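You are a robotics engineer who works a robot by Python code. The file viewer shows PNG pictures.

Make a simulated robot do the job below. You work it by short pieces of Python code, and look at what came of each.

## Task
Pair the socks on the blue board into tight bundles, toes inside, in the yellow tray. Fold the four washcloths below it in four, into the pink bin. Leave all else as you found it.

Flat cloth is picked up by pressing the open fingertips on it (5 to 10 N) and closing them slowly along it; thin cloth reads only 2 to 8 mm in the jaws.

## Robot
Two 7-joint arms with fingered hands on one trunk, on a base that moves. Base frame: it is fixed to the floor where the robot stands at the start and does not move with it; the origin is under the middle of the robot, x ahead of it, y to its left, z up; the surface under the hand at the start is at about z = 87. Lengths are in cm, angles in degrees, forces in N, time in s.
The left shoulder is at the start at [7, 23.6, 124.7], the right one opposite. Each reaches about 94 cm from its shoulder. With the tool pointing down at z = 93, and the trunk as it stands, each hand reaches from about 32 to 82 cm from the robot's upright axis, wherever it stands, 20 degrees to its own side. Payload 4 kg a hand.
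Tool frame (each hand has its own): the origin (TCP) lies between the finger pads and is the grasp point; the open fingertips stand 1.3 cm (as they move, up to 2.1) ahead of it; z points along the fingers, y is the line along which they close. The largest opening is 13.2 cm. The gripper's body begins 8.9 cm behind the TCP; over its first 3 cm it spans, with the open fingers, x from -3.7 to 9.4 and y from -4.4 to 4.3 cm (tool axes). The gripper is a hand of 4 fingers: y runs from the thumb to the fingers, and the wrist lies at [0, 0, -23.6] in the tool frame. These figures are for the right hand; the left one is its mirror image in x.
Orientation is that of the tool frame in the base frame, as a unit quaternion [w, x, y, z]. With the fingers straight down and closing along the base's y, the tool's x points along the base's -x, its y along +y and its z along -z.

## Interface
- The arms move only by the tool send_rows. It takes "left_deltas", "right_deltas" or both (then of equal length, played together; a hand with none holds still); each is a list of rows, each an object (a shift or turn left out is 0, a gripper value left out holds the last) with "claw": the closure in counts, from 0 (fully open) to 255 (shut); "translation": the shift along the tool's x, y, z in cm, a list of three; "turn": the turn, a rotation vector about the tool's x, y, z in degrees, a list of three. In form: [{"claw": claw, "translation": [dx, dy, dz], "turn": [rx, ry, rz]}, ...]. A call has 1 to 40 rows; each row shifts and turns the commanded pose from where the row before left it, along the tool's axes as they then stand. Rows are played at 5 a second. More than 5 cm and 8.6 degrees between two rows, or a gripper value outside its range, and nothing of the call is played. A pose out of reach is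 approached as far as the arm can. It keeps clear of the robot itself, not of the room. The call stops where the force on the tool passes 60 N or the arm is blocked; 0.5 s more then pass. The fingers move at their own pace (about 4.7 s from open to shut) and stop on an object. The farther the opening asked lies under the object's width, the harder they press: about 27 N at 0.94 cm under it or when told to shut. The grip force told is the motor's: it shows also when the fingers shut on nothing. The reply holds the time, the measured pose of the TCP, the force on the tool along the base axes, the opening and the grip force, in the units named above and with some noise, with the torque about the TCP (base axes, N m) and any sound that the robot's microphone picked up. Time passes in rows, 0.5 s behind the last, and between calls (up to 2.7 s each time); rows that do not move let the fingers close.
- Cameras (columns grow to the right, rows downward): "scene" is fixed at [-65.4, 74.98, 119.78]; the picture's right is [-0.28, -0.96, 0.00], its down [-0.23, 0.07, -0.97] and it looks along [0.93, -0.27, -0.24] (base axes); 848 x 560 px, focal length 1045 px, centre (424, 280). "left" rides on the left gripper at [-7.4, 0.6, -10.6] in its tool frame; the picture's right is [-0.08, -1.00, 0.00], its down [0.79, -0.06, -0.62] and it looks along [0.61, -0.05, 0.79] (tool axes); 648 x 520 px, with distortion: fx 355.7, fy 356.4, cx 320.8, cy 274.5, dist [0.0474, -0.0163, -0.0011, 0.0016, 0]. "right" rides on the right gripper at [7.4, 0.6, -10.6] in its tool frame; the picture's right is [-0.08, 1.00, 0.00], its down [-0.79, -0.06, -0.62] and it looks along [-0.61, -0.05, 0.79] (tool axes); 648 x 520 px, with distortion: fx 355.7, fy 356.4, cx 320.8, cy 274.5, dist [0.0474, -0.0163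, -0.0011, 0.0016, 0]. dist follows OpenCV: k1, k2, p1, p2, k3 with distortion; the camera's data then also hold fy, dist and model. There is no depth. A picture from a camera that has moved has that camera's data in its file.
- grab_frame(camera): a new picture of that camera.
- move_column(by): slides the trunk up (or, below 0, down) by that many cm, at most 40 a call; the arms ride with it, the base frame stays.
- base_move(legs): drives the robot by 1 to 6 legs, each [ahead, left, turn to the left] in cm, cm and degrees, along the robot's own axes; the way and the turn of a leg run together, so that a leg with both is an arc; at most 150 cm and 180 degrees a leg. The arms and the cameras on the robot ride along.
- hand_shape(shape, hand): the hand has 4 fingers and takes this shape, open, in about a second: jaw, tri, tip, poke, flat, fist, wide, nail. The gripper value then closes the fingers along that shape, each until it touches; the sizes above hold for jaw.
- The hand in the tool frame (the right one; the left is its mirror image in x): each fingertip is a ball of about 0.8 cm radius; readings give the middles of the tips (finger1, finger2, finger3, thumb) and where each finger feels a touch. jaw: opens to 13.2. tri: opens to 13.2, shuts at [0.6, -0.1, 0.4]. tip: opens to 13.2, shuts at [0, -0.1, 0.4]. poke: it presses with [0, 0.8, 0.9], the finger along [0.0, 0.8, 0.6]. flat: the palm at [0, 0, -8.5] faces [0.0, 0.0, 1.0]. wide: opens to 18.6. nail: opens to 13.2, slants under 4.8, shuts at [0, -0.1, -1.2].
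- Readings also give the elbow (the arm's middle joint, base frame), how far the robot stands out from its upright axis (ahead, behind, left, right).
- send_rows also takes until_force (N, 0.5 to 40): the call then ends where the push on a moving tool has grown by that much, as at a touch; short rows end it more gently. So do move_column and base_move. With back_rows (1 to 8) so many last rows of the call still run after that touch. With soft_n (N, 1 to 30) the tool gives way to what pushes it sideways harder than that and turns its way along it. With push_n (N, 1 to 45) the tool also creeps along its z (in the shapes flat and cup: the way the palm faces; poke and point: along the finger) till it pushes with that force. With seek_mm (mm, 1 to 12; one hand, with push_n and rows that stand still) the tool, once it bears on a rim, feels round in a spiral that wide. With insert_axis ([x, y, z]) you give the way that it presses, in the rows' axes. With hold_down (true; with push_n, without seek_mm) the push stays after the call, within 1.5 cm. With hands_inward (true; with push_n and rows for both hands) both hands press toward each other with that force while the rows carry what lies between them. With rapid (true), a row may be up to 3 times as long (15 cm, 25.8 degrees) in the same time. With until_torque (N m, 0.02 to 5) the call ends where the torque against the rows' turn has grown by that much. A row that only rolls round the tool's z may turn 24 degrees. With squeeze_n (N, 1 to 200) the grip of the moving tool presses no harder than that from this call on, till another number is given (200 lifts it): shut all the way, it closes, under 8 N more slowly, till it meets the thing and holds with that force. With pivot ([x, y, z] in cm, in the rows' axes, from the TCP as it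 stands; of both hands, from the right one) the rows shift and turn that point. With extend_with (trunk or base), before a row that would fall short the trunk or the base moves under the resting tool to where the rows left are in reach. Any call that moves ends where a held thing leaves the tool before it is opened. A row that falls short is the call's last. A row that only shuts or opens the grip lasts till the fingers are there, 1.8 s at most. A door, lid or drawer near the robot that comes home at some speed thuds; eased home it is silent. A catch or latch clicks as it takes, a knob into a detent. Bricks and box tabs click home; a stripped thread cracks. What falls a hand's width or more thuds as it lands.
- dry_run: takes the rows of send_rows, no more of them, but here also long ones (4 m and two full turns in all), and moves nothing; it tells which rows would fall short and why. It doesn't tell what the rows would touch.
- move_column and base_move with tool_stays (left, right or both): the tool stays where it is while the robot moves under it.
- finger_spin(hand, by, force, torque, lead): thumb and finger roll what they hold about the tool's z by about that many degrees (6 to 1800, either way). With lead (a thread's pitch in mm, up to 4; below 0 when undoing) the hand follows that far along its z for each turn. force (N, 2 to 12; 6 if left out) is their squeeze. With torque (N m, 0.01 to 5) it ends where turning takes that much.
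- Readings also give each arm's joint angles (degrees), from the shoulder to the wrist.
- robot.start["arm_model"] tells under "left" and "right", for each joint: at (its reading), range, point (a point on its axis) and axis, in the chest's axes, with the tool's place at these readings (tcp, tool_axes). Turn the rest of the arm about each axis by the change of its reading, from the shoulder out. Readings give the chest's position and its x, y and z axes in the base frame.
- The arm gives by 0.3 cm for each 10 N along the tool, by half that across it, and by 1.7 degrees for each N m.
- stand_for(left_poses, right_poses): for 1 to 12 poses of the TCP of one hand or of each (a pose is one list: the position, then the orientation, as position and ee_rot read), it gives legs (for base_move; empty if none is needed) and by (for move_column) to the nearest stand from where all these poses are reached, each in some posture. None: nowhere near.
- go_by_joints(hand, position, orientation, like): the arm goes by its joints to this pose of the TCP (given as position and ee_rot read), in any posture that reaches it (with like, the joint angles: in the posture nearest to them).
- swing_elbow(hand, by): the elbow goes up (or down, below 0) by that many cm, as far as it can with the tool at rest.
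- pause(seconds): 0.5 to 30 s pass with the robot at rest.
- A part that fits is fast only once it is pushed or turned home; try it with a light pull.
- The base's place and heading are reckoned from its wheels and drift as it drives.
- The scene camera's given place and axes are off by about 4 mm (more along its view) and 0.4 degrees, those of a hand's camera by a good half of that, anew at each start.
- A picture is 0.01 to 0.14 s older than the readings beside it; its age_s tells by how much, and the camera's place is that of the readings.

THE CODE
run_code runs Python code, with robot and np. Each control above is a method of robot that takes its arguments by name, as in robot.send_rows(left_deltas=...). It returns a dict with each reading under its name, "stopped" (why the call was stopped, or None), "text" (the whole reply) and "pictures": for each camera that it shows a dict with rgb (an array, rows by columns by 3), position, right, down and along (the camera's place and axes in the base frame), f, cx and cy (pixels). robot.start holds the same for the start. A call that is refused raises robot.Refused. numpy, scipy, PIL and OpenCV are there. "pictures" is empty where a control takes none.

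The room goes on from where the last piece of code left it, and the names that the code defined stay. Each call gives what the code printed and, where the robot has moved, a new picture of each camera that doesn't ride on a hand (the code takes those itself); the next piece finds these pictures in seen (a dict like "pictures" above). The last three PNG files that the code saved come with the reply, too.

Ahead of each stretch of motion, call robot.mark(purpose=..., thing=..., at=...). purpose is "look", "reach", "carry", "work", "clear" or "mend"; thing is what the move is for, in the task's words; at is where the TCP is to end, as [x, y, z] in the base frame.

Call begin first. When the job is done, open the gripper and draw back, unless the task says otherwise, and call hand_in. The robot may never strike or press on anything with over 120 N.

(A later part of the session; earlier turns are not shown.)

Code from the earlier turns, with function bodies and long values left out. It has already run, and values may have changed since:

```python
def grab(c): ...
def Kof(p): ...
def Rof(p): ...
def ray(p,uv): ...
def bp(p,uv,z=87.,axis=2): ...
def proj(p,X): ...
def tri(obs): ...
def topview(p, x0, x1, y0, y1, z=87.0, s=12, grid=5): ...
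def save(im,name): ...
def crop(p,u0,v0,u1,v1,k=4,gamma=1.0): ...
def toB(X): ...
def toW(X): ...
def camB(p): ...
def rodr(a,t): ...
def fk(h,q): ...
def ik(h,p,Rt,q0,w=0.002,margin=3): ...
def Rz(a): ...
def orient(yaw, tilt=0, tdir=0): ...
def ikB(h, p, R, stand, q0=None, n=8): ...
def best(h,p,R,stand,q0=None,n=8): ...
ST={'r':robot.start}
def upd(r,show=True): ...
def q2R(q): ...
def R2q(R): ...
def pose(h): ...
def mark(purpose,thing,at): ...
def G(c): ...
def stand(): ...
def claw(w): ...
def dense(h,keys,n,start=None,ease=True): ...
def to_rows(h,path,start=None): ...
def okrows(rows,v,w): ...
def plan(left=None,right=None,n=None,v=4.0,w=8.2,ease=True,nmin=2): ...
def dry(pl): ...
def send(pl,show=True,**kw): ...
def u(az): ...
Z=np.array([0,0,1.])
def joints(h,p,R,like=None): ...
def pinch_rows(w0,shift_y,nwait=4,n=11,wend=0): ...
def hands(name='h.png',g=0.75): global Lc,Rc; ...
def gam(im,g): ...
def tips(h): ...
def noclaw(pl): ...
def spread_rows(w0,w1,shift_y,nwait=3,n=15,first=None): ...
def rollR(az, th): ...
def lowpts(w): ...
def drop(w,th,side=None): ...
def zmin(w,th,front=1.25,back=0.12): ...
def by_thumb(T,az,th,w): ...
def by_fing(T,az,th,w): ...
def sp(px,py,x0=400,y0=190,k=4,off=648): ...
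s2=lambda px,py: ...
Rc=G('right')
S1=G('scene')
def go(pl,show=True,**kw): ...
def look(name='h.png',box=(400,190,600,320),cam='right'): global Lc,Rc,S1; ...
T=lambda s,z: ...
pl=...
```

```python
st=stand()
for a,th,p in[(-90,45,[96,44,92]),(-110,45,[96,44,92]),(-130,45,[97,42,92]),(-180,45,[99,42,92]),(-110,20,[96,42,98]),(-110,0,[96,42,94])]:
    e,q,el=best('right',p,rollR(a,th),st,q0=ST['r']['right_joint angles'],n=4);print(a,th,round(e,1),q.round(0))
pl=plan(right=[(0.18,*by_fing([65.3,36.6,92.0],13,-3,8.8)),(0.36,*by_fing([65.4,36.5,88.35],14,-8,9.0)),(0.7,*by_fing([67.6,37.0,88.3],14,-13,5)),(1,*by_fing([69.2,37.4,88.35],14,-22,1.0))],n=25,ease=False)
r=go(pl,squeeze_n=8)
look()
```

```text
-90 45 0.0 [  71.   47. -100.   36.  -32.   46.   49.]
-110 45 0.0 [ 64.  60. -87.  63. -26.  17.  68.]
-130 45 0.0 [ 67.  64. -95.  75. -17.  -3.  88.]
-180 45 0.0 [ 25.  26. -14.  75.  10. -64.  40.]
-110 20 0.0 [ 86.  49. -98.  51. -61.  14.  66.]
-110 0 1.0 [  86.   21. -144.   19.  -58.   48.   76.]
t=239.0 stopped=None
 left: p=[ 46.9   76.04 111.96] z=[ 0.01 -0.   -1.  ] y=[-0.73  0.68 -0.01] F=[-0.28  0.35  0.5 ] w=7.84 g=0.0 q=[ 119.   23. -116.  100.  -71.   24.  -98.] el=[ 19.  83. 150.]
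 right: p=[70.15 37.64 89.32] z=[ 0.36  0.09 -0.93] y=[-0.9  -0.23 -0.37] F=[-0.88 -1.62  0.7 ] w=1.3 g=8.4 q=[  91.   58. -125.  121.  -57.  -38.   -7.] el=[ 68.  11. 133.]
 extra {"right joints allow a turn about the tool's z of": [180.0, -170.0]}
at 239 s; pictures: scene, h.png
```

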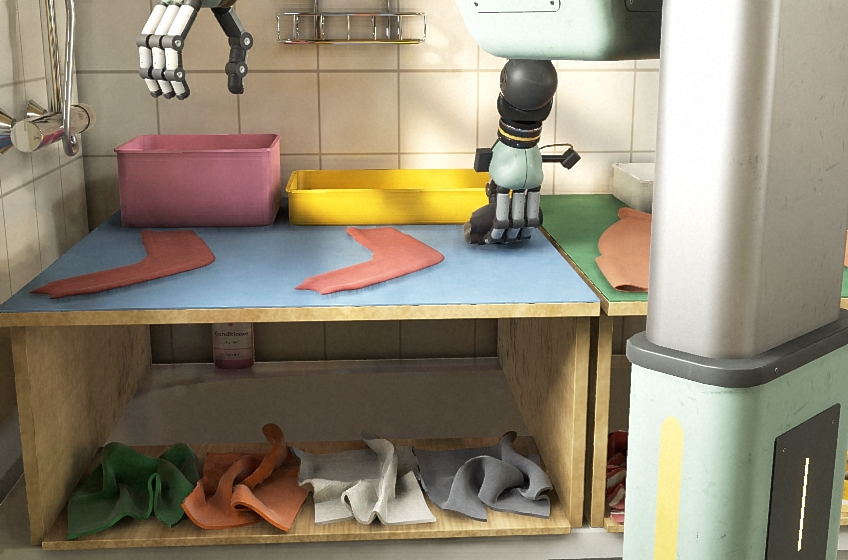

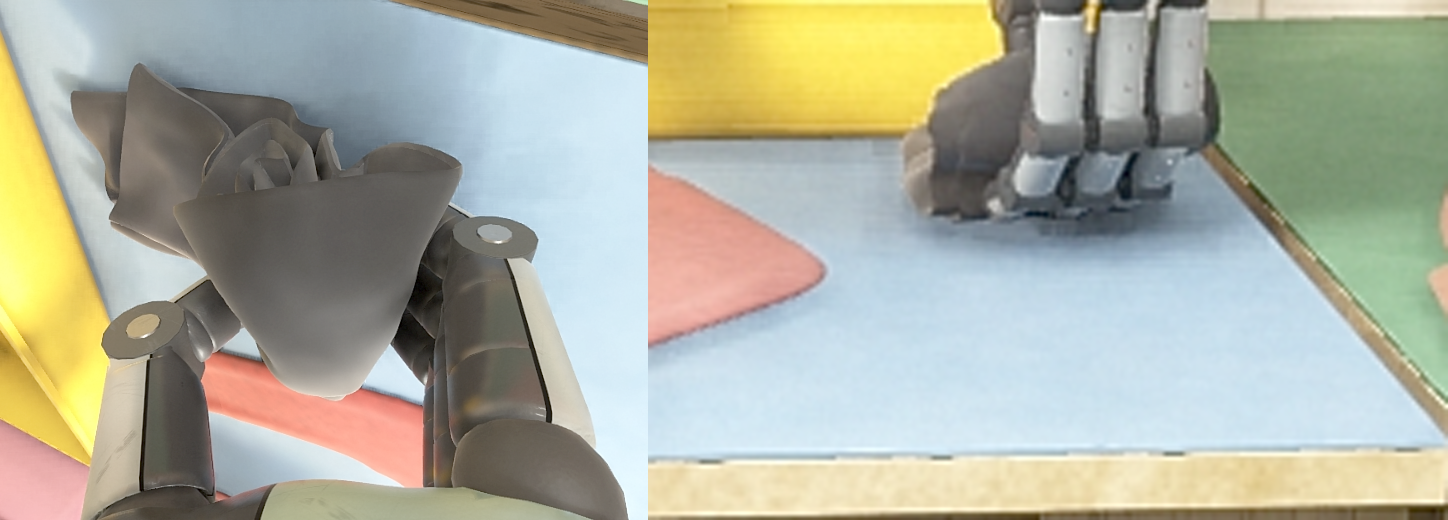

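```python
mark('carry','grey sock bundle into the yellow tray',[97.3,44.5,91.4])
pl=noclaw(plan(right=[(0.2,[71,38,97],rollR(4,-12),None),(0.45,[77,38.5,103.5],rollR(-35,10),None),(0.78,[90,39,104],rollR(-90,38),None),(1,[95.3,39.5,100],rollR(-110,50),None)],v=3,w=7.5))
r=go(pl)
look(box=(400,110,600,260))
```

```text
t=247.3 stopped=None
 left: p=[ 46.93  76.03 111.95] z=[ 0.01  0.   -1.  ] y=[-0.73  0.68 -0.  ] F=[-0.31  0.03  0.5 ] w=7.84 g=0.0 q=[ 120.   23. -116.  100.  -71.   24.  -98.] el=[ 19.  83. 150.]
 right: p=[ 95.44  39.52 100.03] z=[ 0.26  0.72 -0.65] y=[0.22 0.61 0.76] F=[-1.05 -1.76  0.3 ] w=1.21 g=6.1 q=[ 76.  74. -97.  78. -22.  20.  73.] el=[ 64.   2. 131.]
 extra {"right joints allow a turn about the tool's z of": [100.0, -260.0]}
at 248 s; pictures: scene, h.png
```

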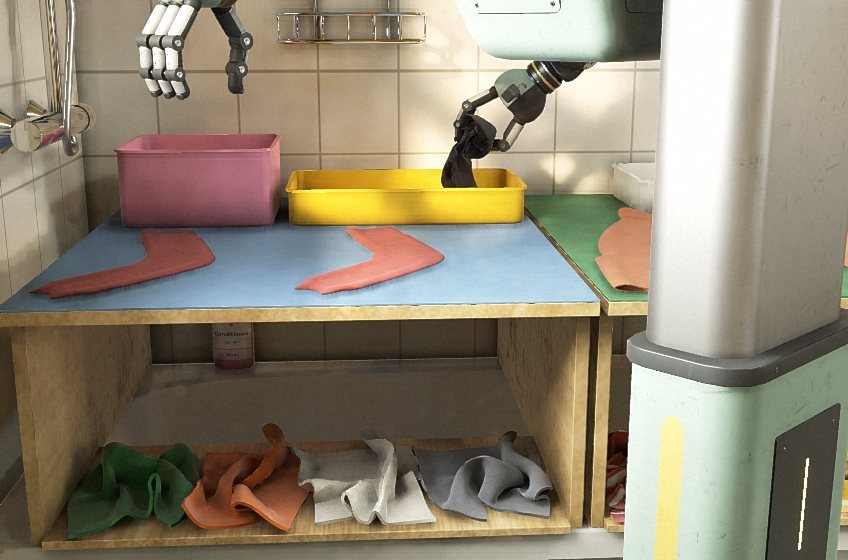

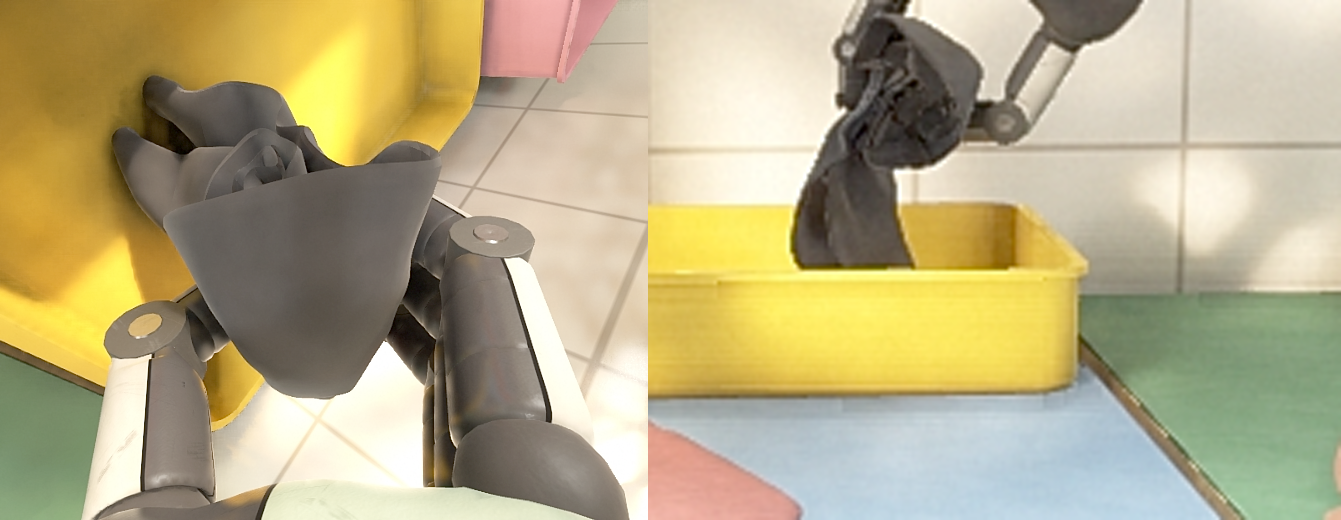

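```python
pl=noclaw(plan(right=[(0.35,[96.2,43.0,98.0],rollR(-108,51),None),(0.7,[97.2,46.6,94.6],rollR(-106,52),None),(1,[97.6,48.2,91.5],rollR(-105,52),None)],v=1.5,w=6))
r=go(pl)
look(box=(380,110,580,260))
```

```text
t=253.6 stopped=None
 left: p=[ 46.92  76.04 111.95] z=[ 0.01  0.   -1.  ] y=[-0.73  0.68 -0.  ] F=[-0.34  0.13  0.5 ] w=7.84 g=0.1 q=[ 119.   23. -116.  100.  -71.   24.  -98.] el=[ 19.  83. 150.]
 right: p=[97.58 48.19 91.45] z=[ 0.21  0.76 -0.62] y=[0.16 0.59 0.79] F=[-1.52 -1.96  1.1 ] w=1.21 g=6.2 q=[ 66.  54. -97.  53. -12.  28.  72.] el=[ 67.  13. 125.]
 extra {"right joints allow a turn about the tool's z of": [360.0, -280.0]}
at 254 s; pictures: scene, h.png
```

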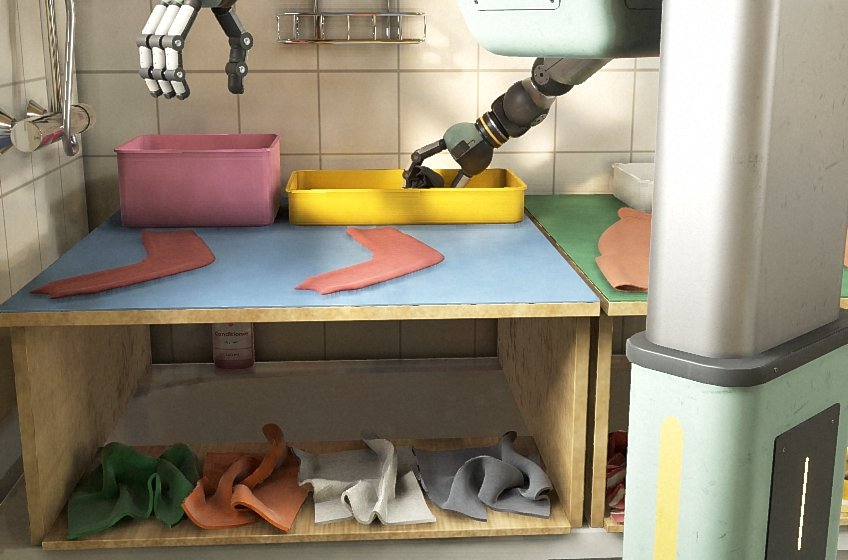

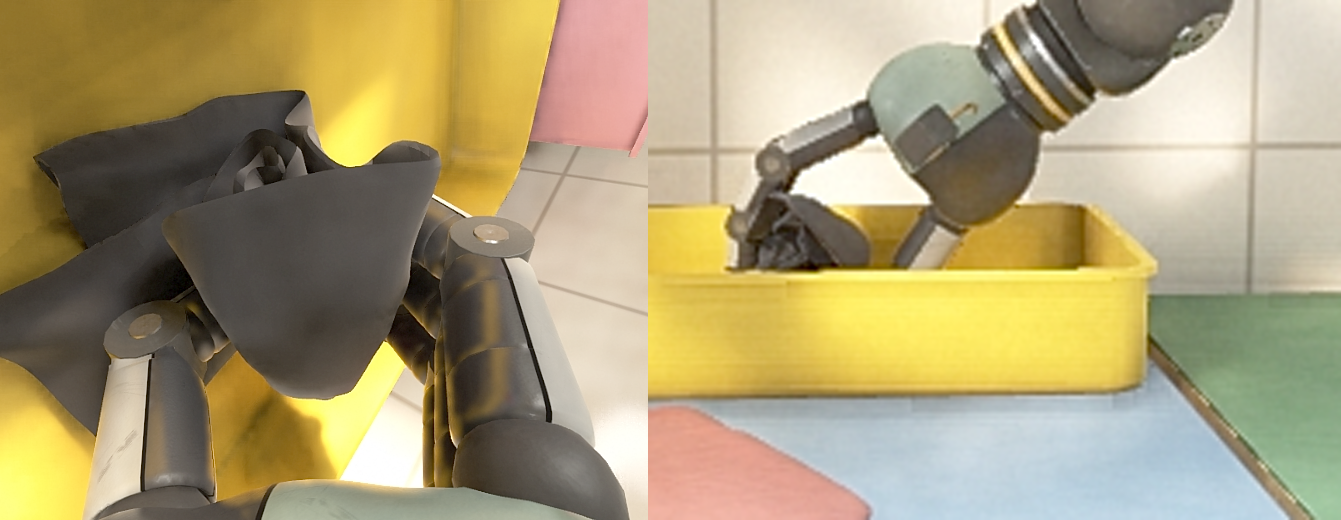

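```python
az=-105
f0=tips('right')[1];print(f0)
F=lambda s,z:f0*[1,1,0]+s*u(az)+z*Z
pl=plan(right=[(0.2,*by_fing(F(2.2,92.7),az,56,1.3)),(0.45,*by_fing(F(2.8,92.9),az,38,3.4)),(0.72,*by_fing(F(3.6,92.9),az,24,5.6)),(1,*by_fing(F(4.6,93.0),az,16,7.4))],n=18,ease=False)
r=go(pl,squeeze_n=12)
look(box=(380,110,580,260))
```

```text
[97.92 49.32 92.24]
t=258.1 stopped=None
 left: p=[ 46.93  76.03 111.96] z=[ 0.01  0.   -1.  ] y=[-0.73  0.68 -0.  ] F=[-0.14  0.17  0.4 ] w=7.84 g=0.0 q=[ 119.   23. -116.  100.  -71.   24.  -98.] el=[ 19.  83. 150.]
 right: p=[95.65 40.55 92.28] z=[ 0.07  0.27 -0.96] y=[0.24 0.93 0.28] F=[-0.85 -0.8   0.5 ] w=7.28 g=0.0 q=[  88.   46. -118.   49.  -50.   24.   69.] el=[ 69.  19. 132.]
 extra {"right joints allow a turn about the tool's z of": [140.0, -260.0]}
at 258 s; pictures: scene, h.png
```

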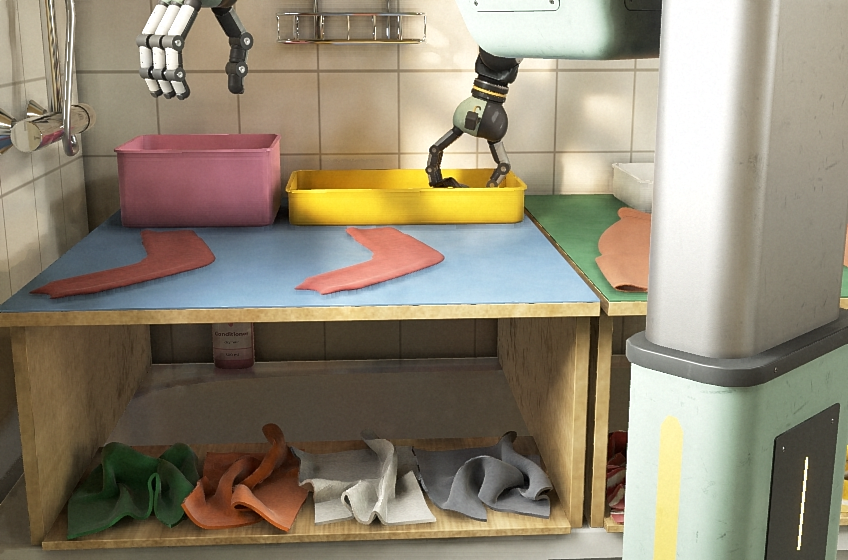

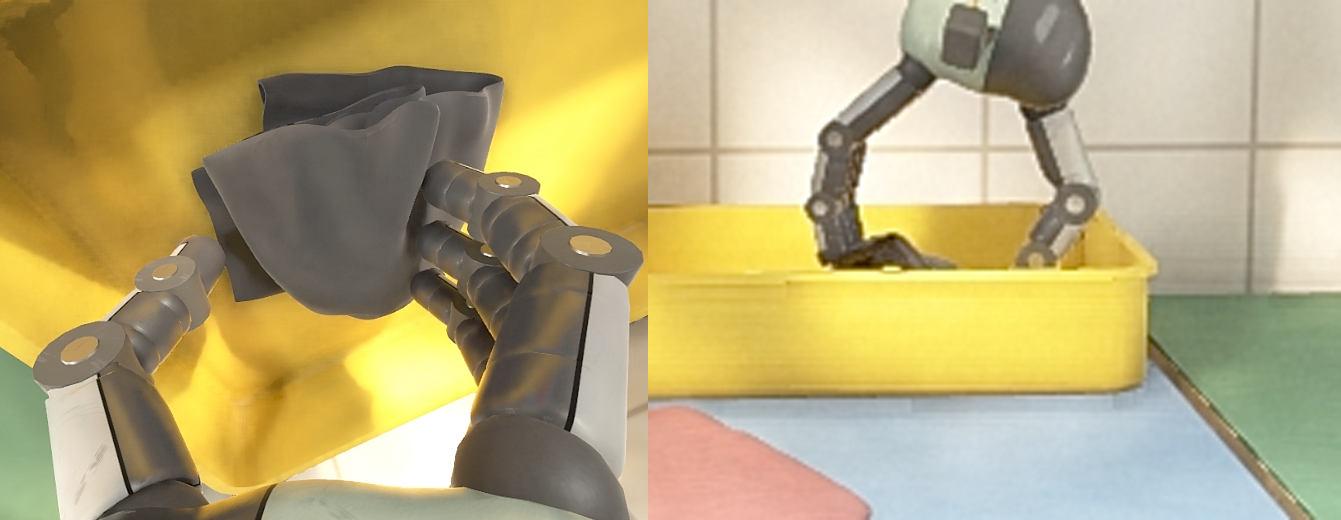

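```python
mark('clear','grey sock bundle',[95.5,42,98])
pl=plan(right=[(1,[95.3,42.5,98.0],rollR(az,12),claw(9.5))],v=1.6,w=6,nmin=5)
r=go(pl)
look(box=(380,110,580,260))
save(np.hstack([gam(topview(Rc,84,110,29,56,88,s=22),0.7),gam(topview(Rc,84,110,29,56,91.5,s=22),0.7)]),'s.png')
```

```text
t=259.9 stopped=None
 left: p=[ 46.93  76.02 111.96] z=[ 0.01  0.   -1.  ] y=[-0.73  0.68 -0.  ] F=[-0.04  0.2   0.5 ] w=7.84 g=0.0 q=[ 119.   23. -116.  100.  -71.   24.  -98.] el=[ 19.  83. 150.]
 right: p=[95.3  42.51 97.98] z=[ 0.06  0.2  -0.98] y=[0.25 0.95 0.21] F=[-0.26 -1.18 -0.3 ] w=9.24 g=0.0 q=[  95.   42. -119.   49.  -60.   24.   69.] el=[ 69.  21. 136.]
 extra {"right joints allow a turn about the tool's z of": [130.0, -260.0]}
at 260 s; pictures: scene, h.png, s.png
```

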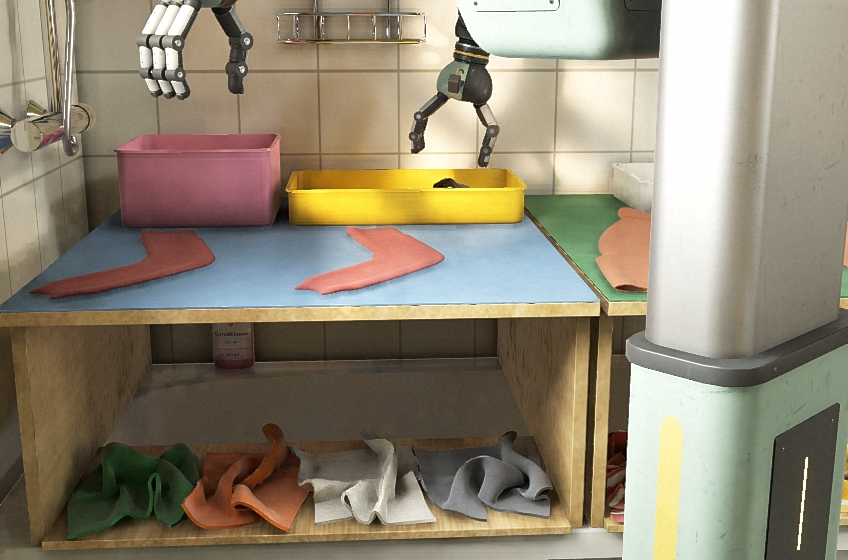

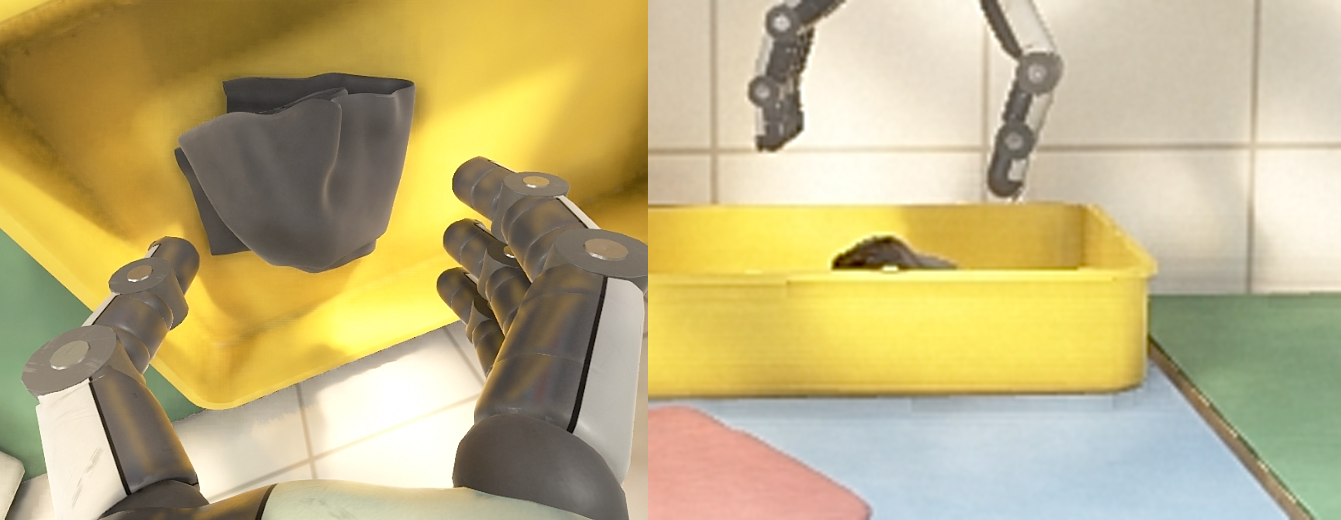

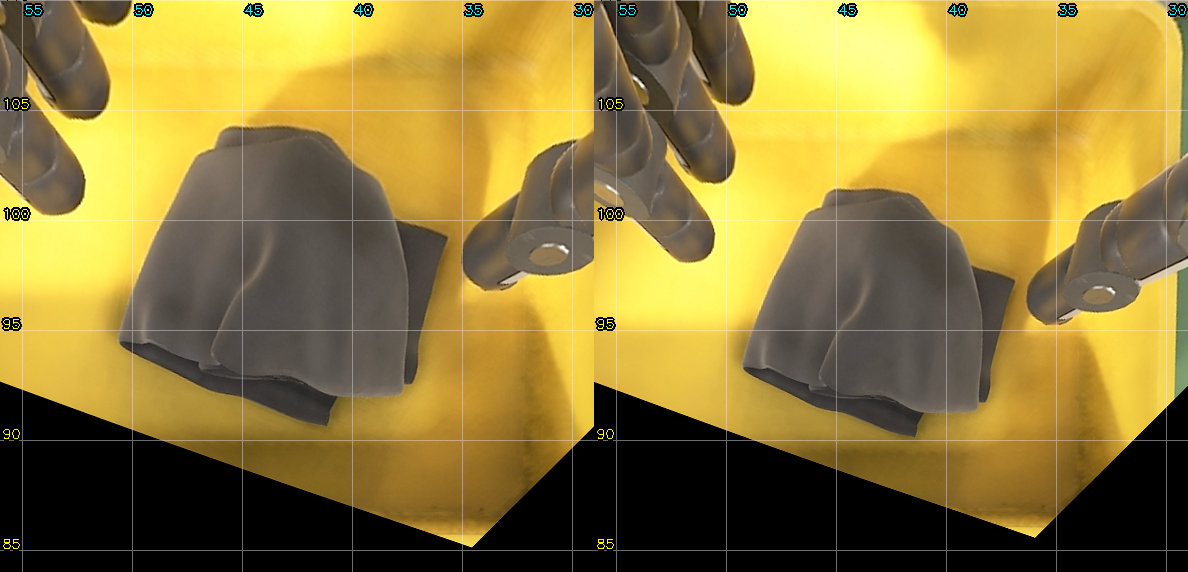

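```python
def leaned(R,tilt,tdir):
    d=u(tdir);return rodr(np.cross([0,0,-1.],d),np.radians(tilt))@R
tests=[('tray -18','right',[96.5,43,90],rollR(-105,-18)),('tray -18 lean8','right',[96.5,43,90],leaned(rollR(-105,-18),8,-15)),('tray 55','right',[96.5,42,92],rollR(-105,55)),
 ('cuff1 t6','right',[75,86.5,89],orient(193.5,6,103.5)),('cuff1 t12','right',[75,86.5,89],orient(193.5,12,103.5)),('cuff1 t12d','right',[75,86.5,89],orient(193.5,12,70)),('cuff1 t20d','right',[75,86.5,89],orient(193.5,20,70)),
 ('toe1','left',[50,92.5,89],orient(137)),('toe3','left',[53,57.5,89.5],orient(137)),('toe3 up','left',[53,53,96],orient(137,8,-43))]
for hd in(40,50,56):
  for cz in(116,122):
    st=(13.1,32.9,hd,cz)
    print(hd,cz,[(nm,round(best(h,p,R,st,q0=ST['r'][h+'_joint angles'],n=2)[0],1)) for nm,h,p,R in tests])
```

```text
40 116 [('tray -18', np.float64(4.3)), ('tray -18 lean8', np.float64(4.6)), ('tray 55', np.float64(0.0)), ('cuff1 t6', np.float64(7.3)), ('cuff1 t12', np.float64(5.5)), ('cuff1 t12d', np.float64(2.7)), ('cuff1 t20d', np.float64(1.9)), ('toe1', np.float64(0.0)), ('toe3', np.float64(0.0)), ('toe3 up', np.float64(0.0))]
40 122 [('tray -18', np.float64(6.2)), ('tray -18 lean8', np.float64(0.0)), ('tray 55', np.float64(0.0)), ('cuff1 t6', np.float64(7.5)), ('cuff1 t12', np.float64(5.8)), ('cuff1 t12d', np.float64(4.9)), ('cuff1 t20d', np.float64(0.8)), ('toe1', np.float64(0.0)), ('toe3', np.float64(0.0)), ('toe3 up', np.float64(0.0))]
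50 116 [('tray -18', np.float64(0.0)), ('tray -18 lean8', np.float64(0.0)), ('tray 55', np.float64(0.0)), ('cuff1 t6', np.float64(4.4)), ('cuff1 t12', np.float64(2.6)), ('cuff1 t12d', np.float64(1.7)), ('cuff1 t20d', np.float64(0.0)), ('toe1', np.float64(0.0)), ('toe3', np.float64(0.0)), ('toe3 up', np.float64(0.0))]
50 122 [('tray -18', np.float64(0.0)), ('tray -18 lean8', np.float64(0.0)), ('tray 55', np.float64(0.0)), ('cuff1 t6', np.float64(4.4)), ('cuff1 t12', np.float64(0.9)), ('cuff1 t12d', np.float64(1.8)), ('cuff1 t20d', np.float64(0.0)), ('toe1', np.float64(0.0)), ('toe3', np.float64(0.0)), ('toe3 up', np.float64(0.0))]
56 116 [('tray -18', np.float64(0.0)), ('tray -18 lean8', np.float64(0.4)), ('tray 55', np.float64(0.0)), ('cuff1 t6', np.float64(2.8)), ('cuff1 t12', np.float64(1.0)), ('cuff1 t12d', np.float64(0.1)), ('cuff1 t20d', np.float64(0.0)), ('toe1', np.float64(0.0)), ('toe3', np.float64(0.0)), ('toe3 up', np.float64(0.0))]
56 122 [('tray -18', np.float64(3.1)), ('tray -18 lean8', np.float64(0.0)), ('tray 55', np.float64(0.0)), ('cuff1 t6', np.float64(2.7)), ('cuff1 t12', np.float64(0.0)), ('cuff1 t12d', np.float64(0.1)), ('cuff1 t20d', np.float64(0.0)), ('toe1', np.float64(0.0)), ('toe3', np.float64(0.2)), ('toe3 up', np.float64(0.0))]
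at 260 s; pictures: none, as the robot has not moved
```

```python
for U in(100,104,108,112): print(U,bp(S1,[(277,14),(277,42),(425,14),(425,42)],U,axis=0))
mark('reach','grey sock bundle and the far red sock',[95.3,42.5,98])
r=upd(robot.base_move(legs=[[0,0,15]],tool_stays='right'),show=False)
r=upd(robot.move_column(by=-13,tool_stays='right'))
print(stand())
hands()
save(np.hstack([gam(topview(Rc,84,110,29,56,88,s=22),0.7),gam(topview(Rc,84,110,29,56,91.5,s=22),0.7)]),'s.png')
```

```text
100 [[100.    71.33 120.88]
 [100.    71.48 116.36]
 [100.    46.78 120.89]
 [100.    46.78 116.33]]
104 [[104.    71.59 120.91]
 [104.    71.75 116.29]
 [104.    46.5  120.92]
 [104.    46.5  116.25]]
108 [[108.    71.85 120.93]
 [108.    72.01 116.21]
 [108.    46.21 120.94]
 [108.    46.21 116.18]]
112 [[112.    72.11 120.96]
 [112.    72.28 116.14]
 [112.    45.93 120.97]
 [112.    45.93 116.1 ]]
t=265.3 stopped=None
 left: p=[34.85 83.27 98.99] z=[ 0.01  0.   -1.  ] y=[-0.88  0.47 -0.  ] F=[-0.41  0.01  0.8 ] w=7.84 g=0.0 q=[ 119.   23. -116.  100.  -71.   23.  -98.] el=[  6.  83. 137.]
 right: p=[95.37 42.32 97.98] z=[ 0.06  0.2  -0.98] y=[0.25 0.94 0.21] F=[-0.17 -1.57  0.  ] w=9.24 g=0.0 q=[ 116.   70. -116.   63.  -82.   14.   64.] el=[ 70.  19. 127.]
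(np.float64(13.197309236744264), np.float64(33.040452916232006), np.float64(54.9), 121.82)
at 265 s; pictures: scene, h.png, s.png
```

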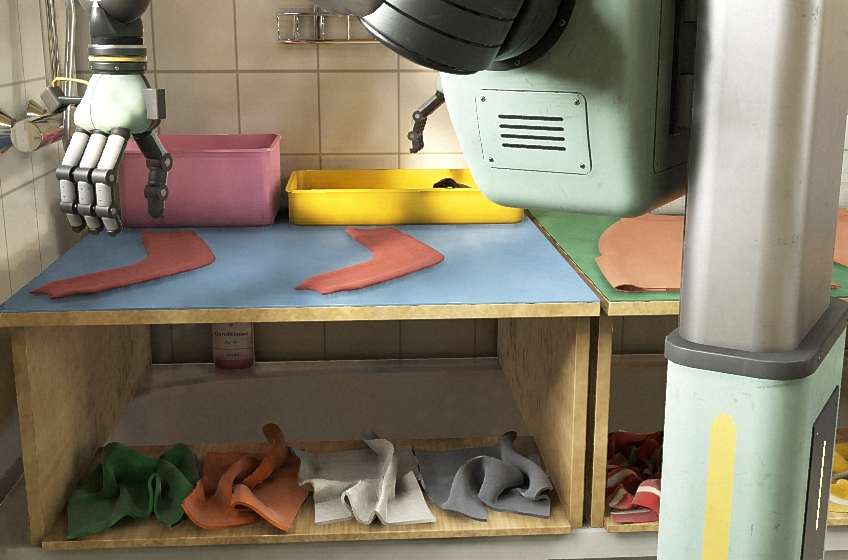

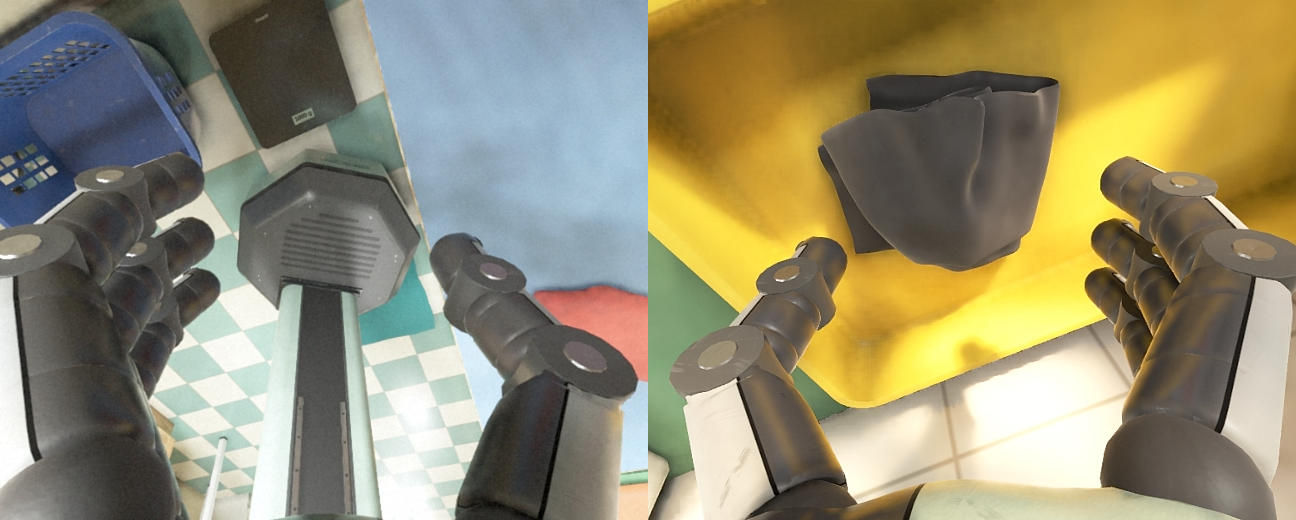

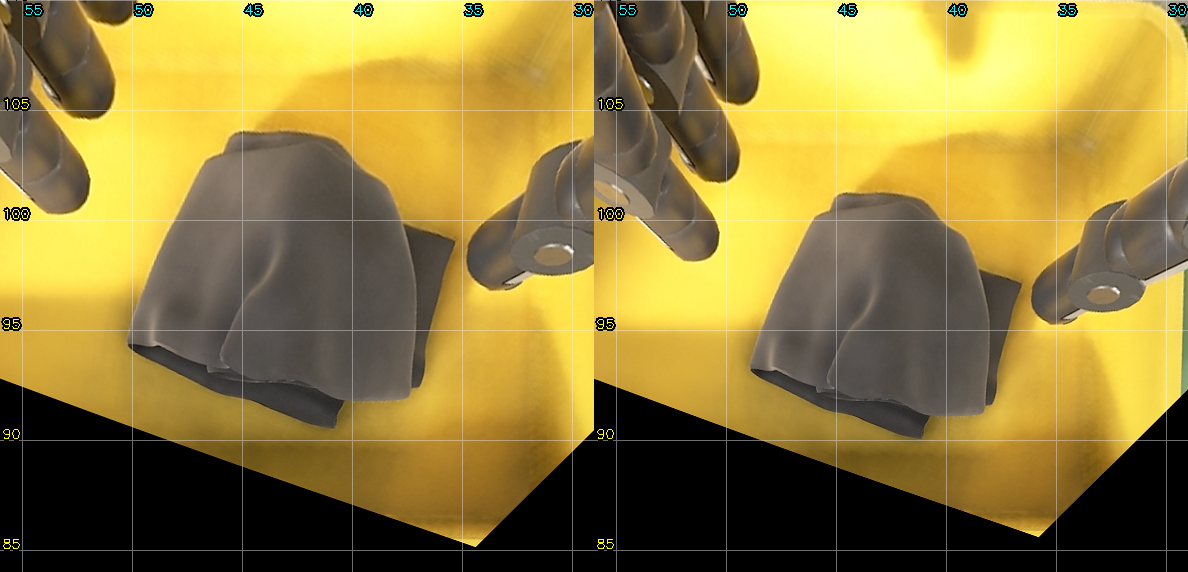

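```python
def LF(T,az,th,w,lean=5,ld=-15):
    R=leaned(rollR(az,th),lean,ld); return np.array(T)-R@np.array([0,(w/2+0.8),0.5]),R,claw(w)
az=-105
mark('work','grey sock bundle: wind it tighter',[96.3,42.7,90.3])
pl=plan(right=[(0.2,*LF([97.3,46.7,93.5],az,0,8.4)),(0.42,*LF([97.3,46.6,89.6],az,-5,8.0)),(0.7,*LF([96.9,45.2,89.4],az,-12,4.4)),(1,*LF([96.6,43.9,89.4],az,-20,1.0))],n=24,ease=False)
r=go(pl,squeeze_n=8)
Rc0=G('right')
pl=noclaw(plan(right=[(0.4,*LF([96.8,44.8,91.4],az,8,1.5,3)),(1,*LF([97.0,45.4,92.6],az,56,1.5,0))],v=1.5,w=6.5))
r=go(pl)
Rc=G('right')
save(gam(np.hstack([Rc0['rgb'],Rc['rgb']]),0.6),'h.png')
```

```text
t=270.6 stopped=None
 left: p=[34.84 83.23 98.97] z=[ 0.01  0.   -1.  ] y=[-0.88  0.47 -0.  ] F=[-0.26  0.25  0.7 ] w=7.84 g=0.1 q=[ 119.   23. -116.  100.  -72.   24.  -98.] el=[  6.  83. 137.]
 right: p=[95.77 43.03 90.51] z=[ 0.02 -0.3  -0.96] y=[ 0.26  0.92 -0.28] F=[1.43 0.   2.7 ] w=1.43 g=7.8 q=[  98.   34. -146.   27.  -84.   35.   59.] el=[ 68.  39. 123.]
 extra {"right joints allow a turn about the tool's z of": [110.0, -230.0]}
t=274.7 stopped=None
 left: p=[34.85 83.25 98.95] z=[ 0.01  0.   -1.  ] y=[-0.88  0.47 -0.  ] F=[-0.14  0.17  0.5 ] w=7.84 g=0.0 q=[ 119.   23. -116.  100.  -71.   24.  -98.] el=[  6.  83. 137.]
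 right: p=[96.48 44.   91.43] z=[ 0.22  0.8  -0.56] y=[0.15 0.54 0.83] F=[-1.1  -2.49  1.6 ] w=1.3 g=8.3 q=[ 102.   95. -124.   83.  -17.   26.   72.] el=[ 65.   5. 120.]
 extra {"right joints allow a turn about the tool's z of": [100.0, -240.0]}
at 275 s; pictures: scene, h.png
```

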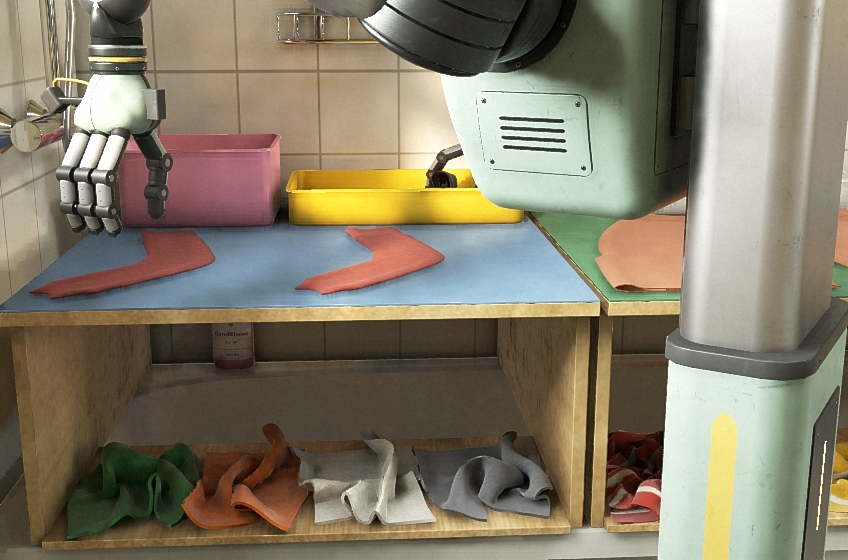

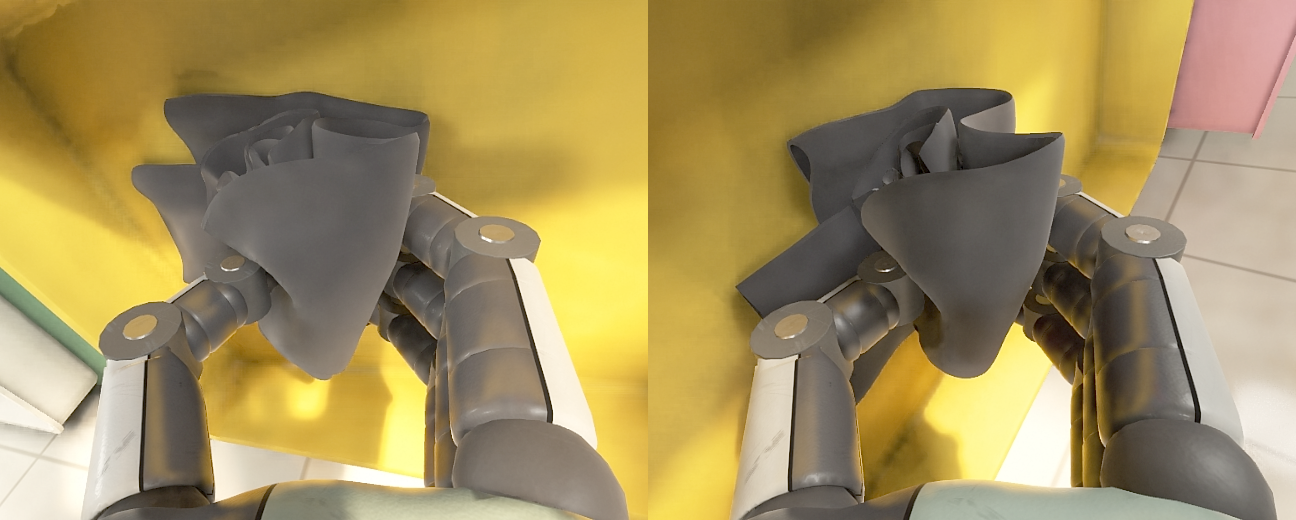

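```python
f0=tips('right')[1]
F=lambda s,z:f0*[1,1,0]+s*u(az)+z*Z
pl=plan(right=[(0.25,*LF(F(0.2,92.6),az,38,3.3,0)),(0.5,*LF(F(0.6,92.5),az,23,5.5,0)),(0.72,*LF(F(1.0,92.6),az,8,7.4,2)),(1,*LF(F(-1.0,97),az,4,8.6,4))],n=18,ease=False)
r=go(pl,squeeze_n=12)
Rc=G('right')
save(np.hstack([gam(Rc['rgb'],0.6),gam(topview(Rc,84,110,29,56,88,s=20),0.7),gam(topview(Rc,84,110,29,56,91.5,s=20),0.7)]),'s.png')
```

```text
t=280.2 stopped=None
 left: p=[34.83 83.29 98.94] z=[ 0.01  0.   -1.  ] y=[-0.88  0.47 -0.  ] F=[-0.22  0.06  0.2 ] w=7.84 g=0.0 q=[ 119.   23. -116.  100.  -71.   24.  -98.] el=[  6.  83. 137.]
 right: p=[95.71 41.39 97.2 ] z=[ 0.08  0.05 -1.  ] y=[0.25 0.97 0.07] F=[ 0.08 -1.31  0.1 ] w=8.18 g=0.0 q=[ 115.   64. -119.   60.  -85.   11.   63.] el=[ 71.  22. 128.]
 extra {"right joints allow a turn about the tool's z of": [100.0, -240.0]}
at 280 s; pictures: scene, s.png
```

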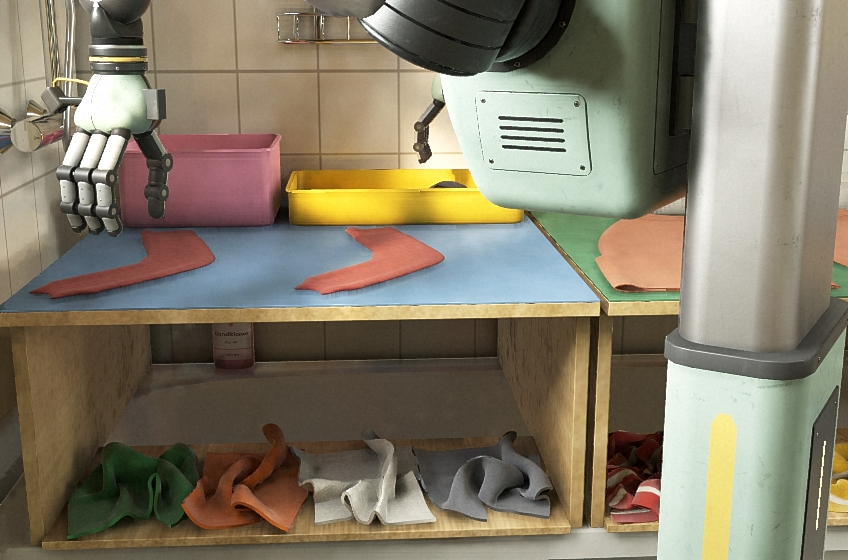

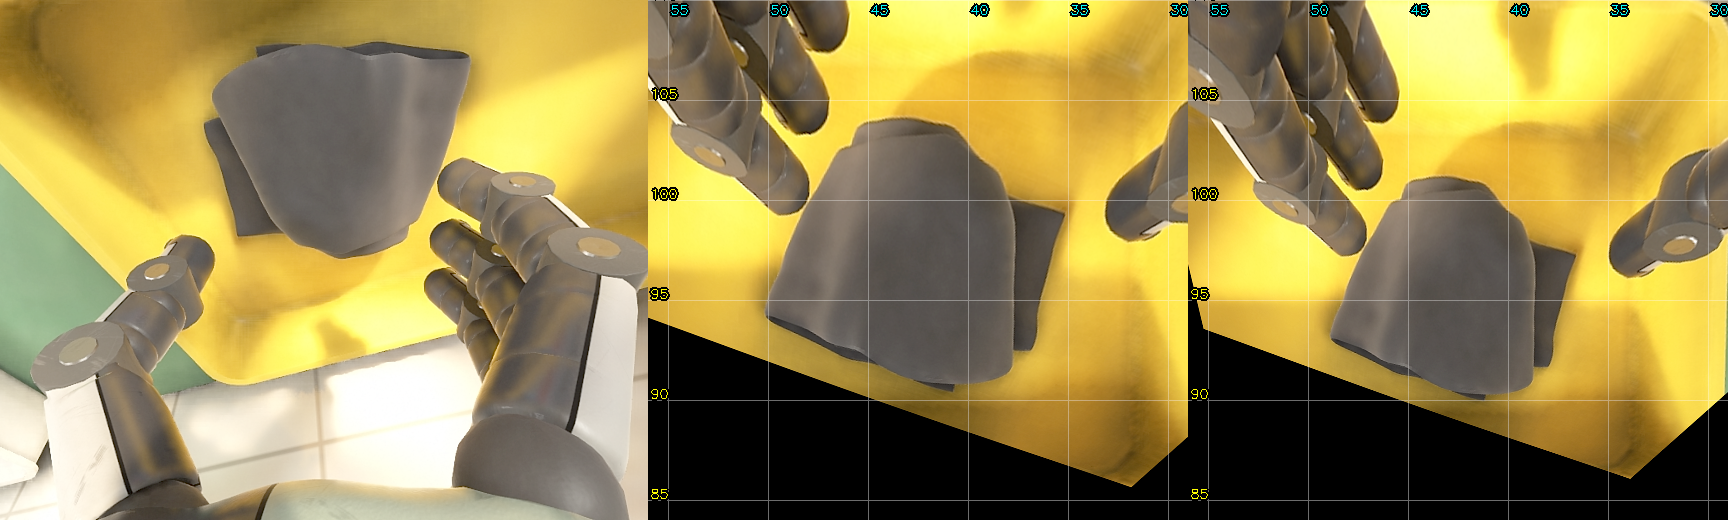

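```python
st=stand()
for a in(-100,-90,-80):
  for th in(-50,-42):
    for lean in(0,8):
        p,R,c=LF([96.3,43.5,89.2],a,th,1.5,lean)
        e,q,el=best('right',p,R,st,q0=[98,34,-146,27,-84,35,59],n=2);print(a,th,lean,round(e,1),q.round(0),el.round(0))
save(crop(Rc,170,20,500,290,4,0.55),'h.png')
```

```text
-100 -50 0 2.4 [  72.   27.  -31.   10.   -0. -112.  -53.] [ 66.  42. 115.]
-100 -50 8 1.2 [  71.   26.  -35.   10.    0. -110.  -47.] [ 66.  43. 114.]
-100 -42 0 0.8 [  73.   29.  -26.   10.    0. -110.  -54.] [ 67.  41. 115.]
-100 -42 8 2.6 [  87.   26.  144.   15.   63.   92. -169.] [ 68.  40. 118.]
-90 -50 0 0.5 [  71.   26.  -35.   10.   -1. -109.  -59.] [ 66.  43. 114.]
-90 -50 8 0.0 [ 86.  13. 136.  27.   0.  88. 127.] [ 64.  47. 117.]
-90 -42 0 3.6 [  87.   27.  144.   11.   77.   91. -169.] [ 68.  39. 117.]
-90 -42 8 0.0 [ 78.  16. 144.  12. -52.  91.  79.] [ 64.  45. 113.]
-80 -50 0 0.0 [  68.   30.  -22.   19.  -43. -112.  -28.] [ 67.  40. 113.]
-80 -50 8 0.0 [  65.   25.  -59.   17.   56. -112. -109.] [ 64.  43. 109.]
-80 -42 0 0.0 [ 97.  11. 144.  45. -11.  72. 104.] [ 63.  48. 123.]
-80 -42 8 6.6 [  96.   32. -144.   42.  -81.    8.   53.] [ 68.  40. 122.]
at 280 s; pictures: h.png
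```

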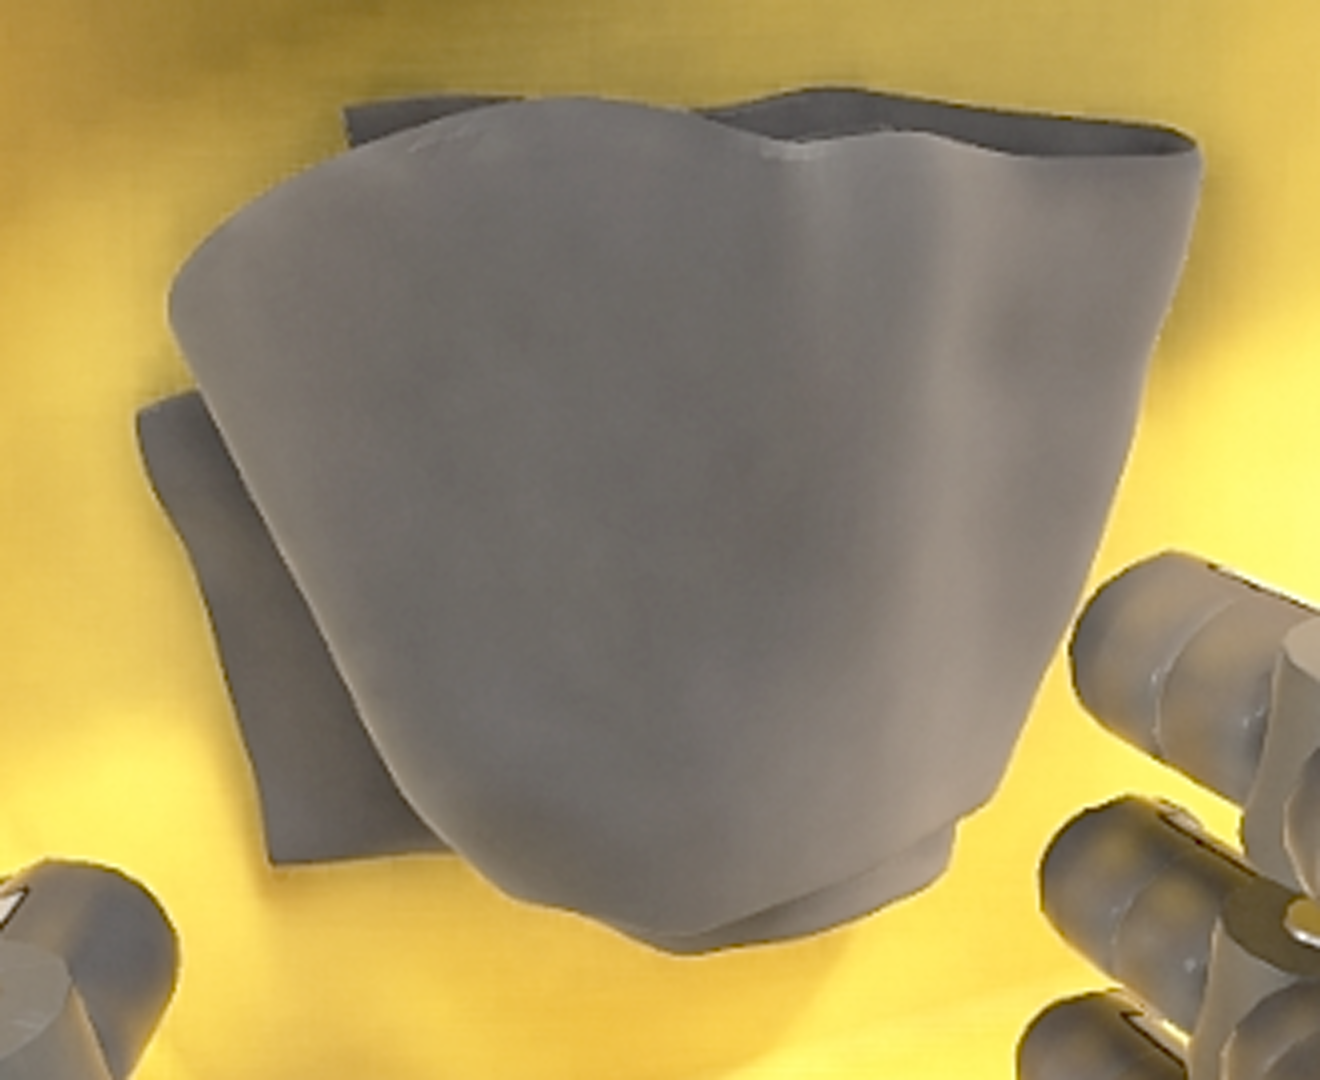

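```python
az=-95
def LT(c,az,th,w,lean=3):
    return np.array(c,float),leaned(rollR(az,th),lean,-15),claw(w)
mark('work','grey sock bundle: tuck in slack and cuff',[95.9,42.6,89])
pl=plan(right=[(0.55,*LT([96.0,43.4,93.6],az,2,12.7)),(1,*LT([96.0,43.4,89.25],az,1,12.7))],n=10)
r=go(pl,squeeze_n=12)
Rc0=G('right')
r=send({'right_deltas':[{}]*2+pinch_rows(12.7,-0.6,nwait=0,n=18,wend=3.5)},push_n=2.5)
Rc=G('right')
save(gam(np.hstack([Rc0['rgb'],Rc['rgb']]),0.6),'h.png')
```

```text
t=283.0 stopped=None
 left: p=[34.84 83.24 98.97] z=[ 0.01  0.   -1.  ] y=[-0.88  0.47 -0.  ] F=[-0.02  0.1   0.6 ] w=7.84 g=0.1 q=[ 119.   23. -116.  100.  -71.   23.  -98.] el=[  6.  83. 137.]
 right: p=[96.07 43.32 89.21] z=[ 0.06  0.   -1.  ] y=[0.09 1.   0.01] F=[ 0.2  -1.39 -0.1 ] w=12.65 g=0.0 q=[ 104.   58. -122.   54.  -75.   15.   56.] el=[ 71.  26. 125.]
 extra {"right joints allow a turn about the tool's z of": [120.0, -230.0]}
t=292.3 stopped=None
 left: p=[34.84 83.24 98.95] z=[ 0.01  0.   -1.  ] y=[-0.88  0.47 -0.  ] F=[-0.12  0.08  0.4 ] w=7.84 g=0.0 q=[ 119.   23. -116.  100.  -71.   23.  -98.] el=[  6.  83. 137.]
 right: p=[96.01 42.88 89.21] z=[ 0.06  0.01 -1.  ] y=[0.09 1.   0.01] F=[ 0.78 -1.26  2.2 ] w=3.01 g=0.3 q=[ 104.   59. -122.   54.  -76.   15.   56.] el=[ 71.  26. 125.]
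 extra {'left_mean force': [0.0, 0.08, 0.55], 'right_mean force': [0.02, -1.14, 3.3], 'right_touch': [[2.76, 2.09, 1.37], [0.51, 2.23, 1.57], None, None], "right joints allow a turn about the tool's z of": [120.0, -230.0]}
at 292 s; pictures: scene, h.png
```

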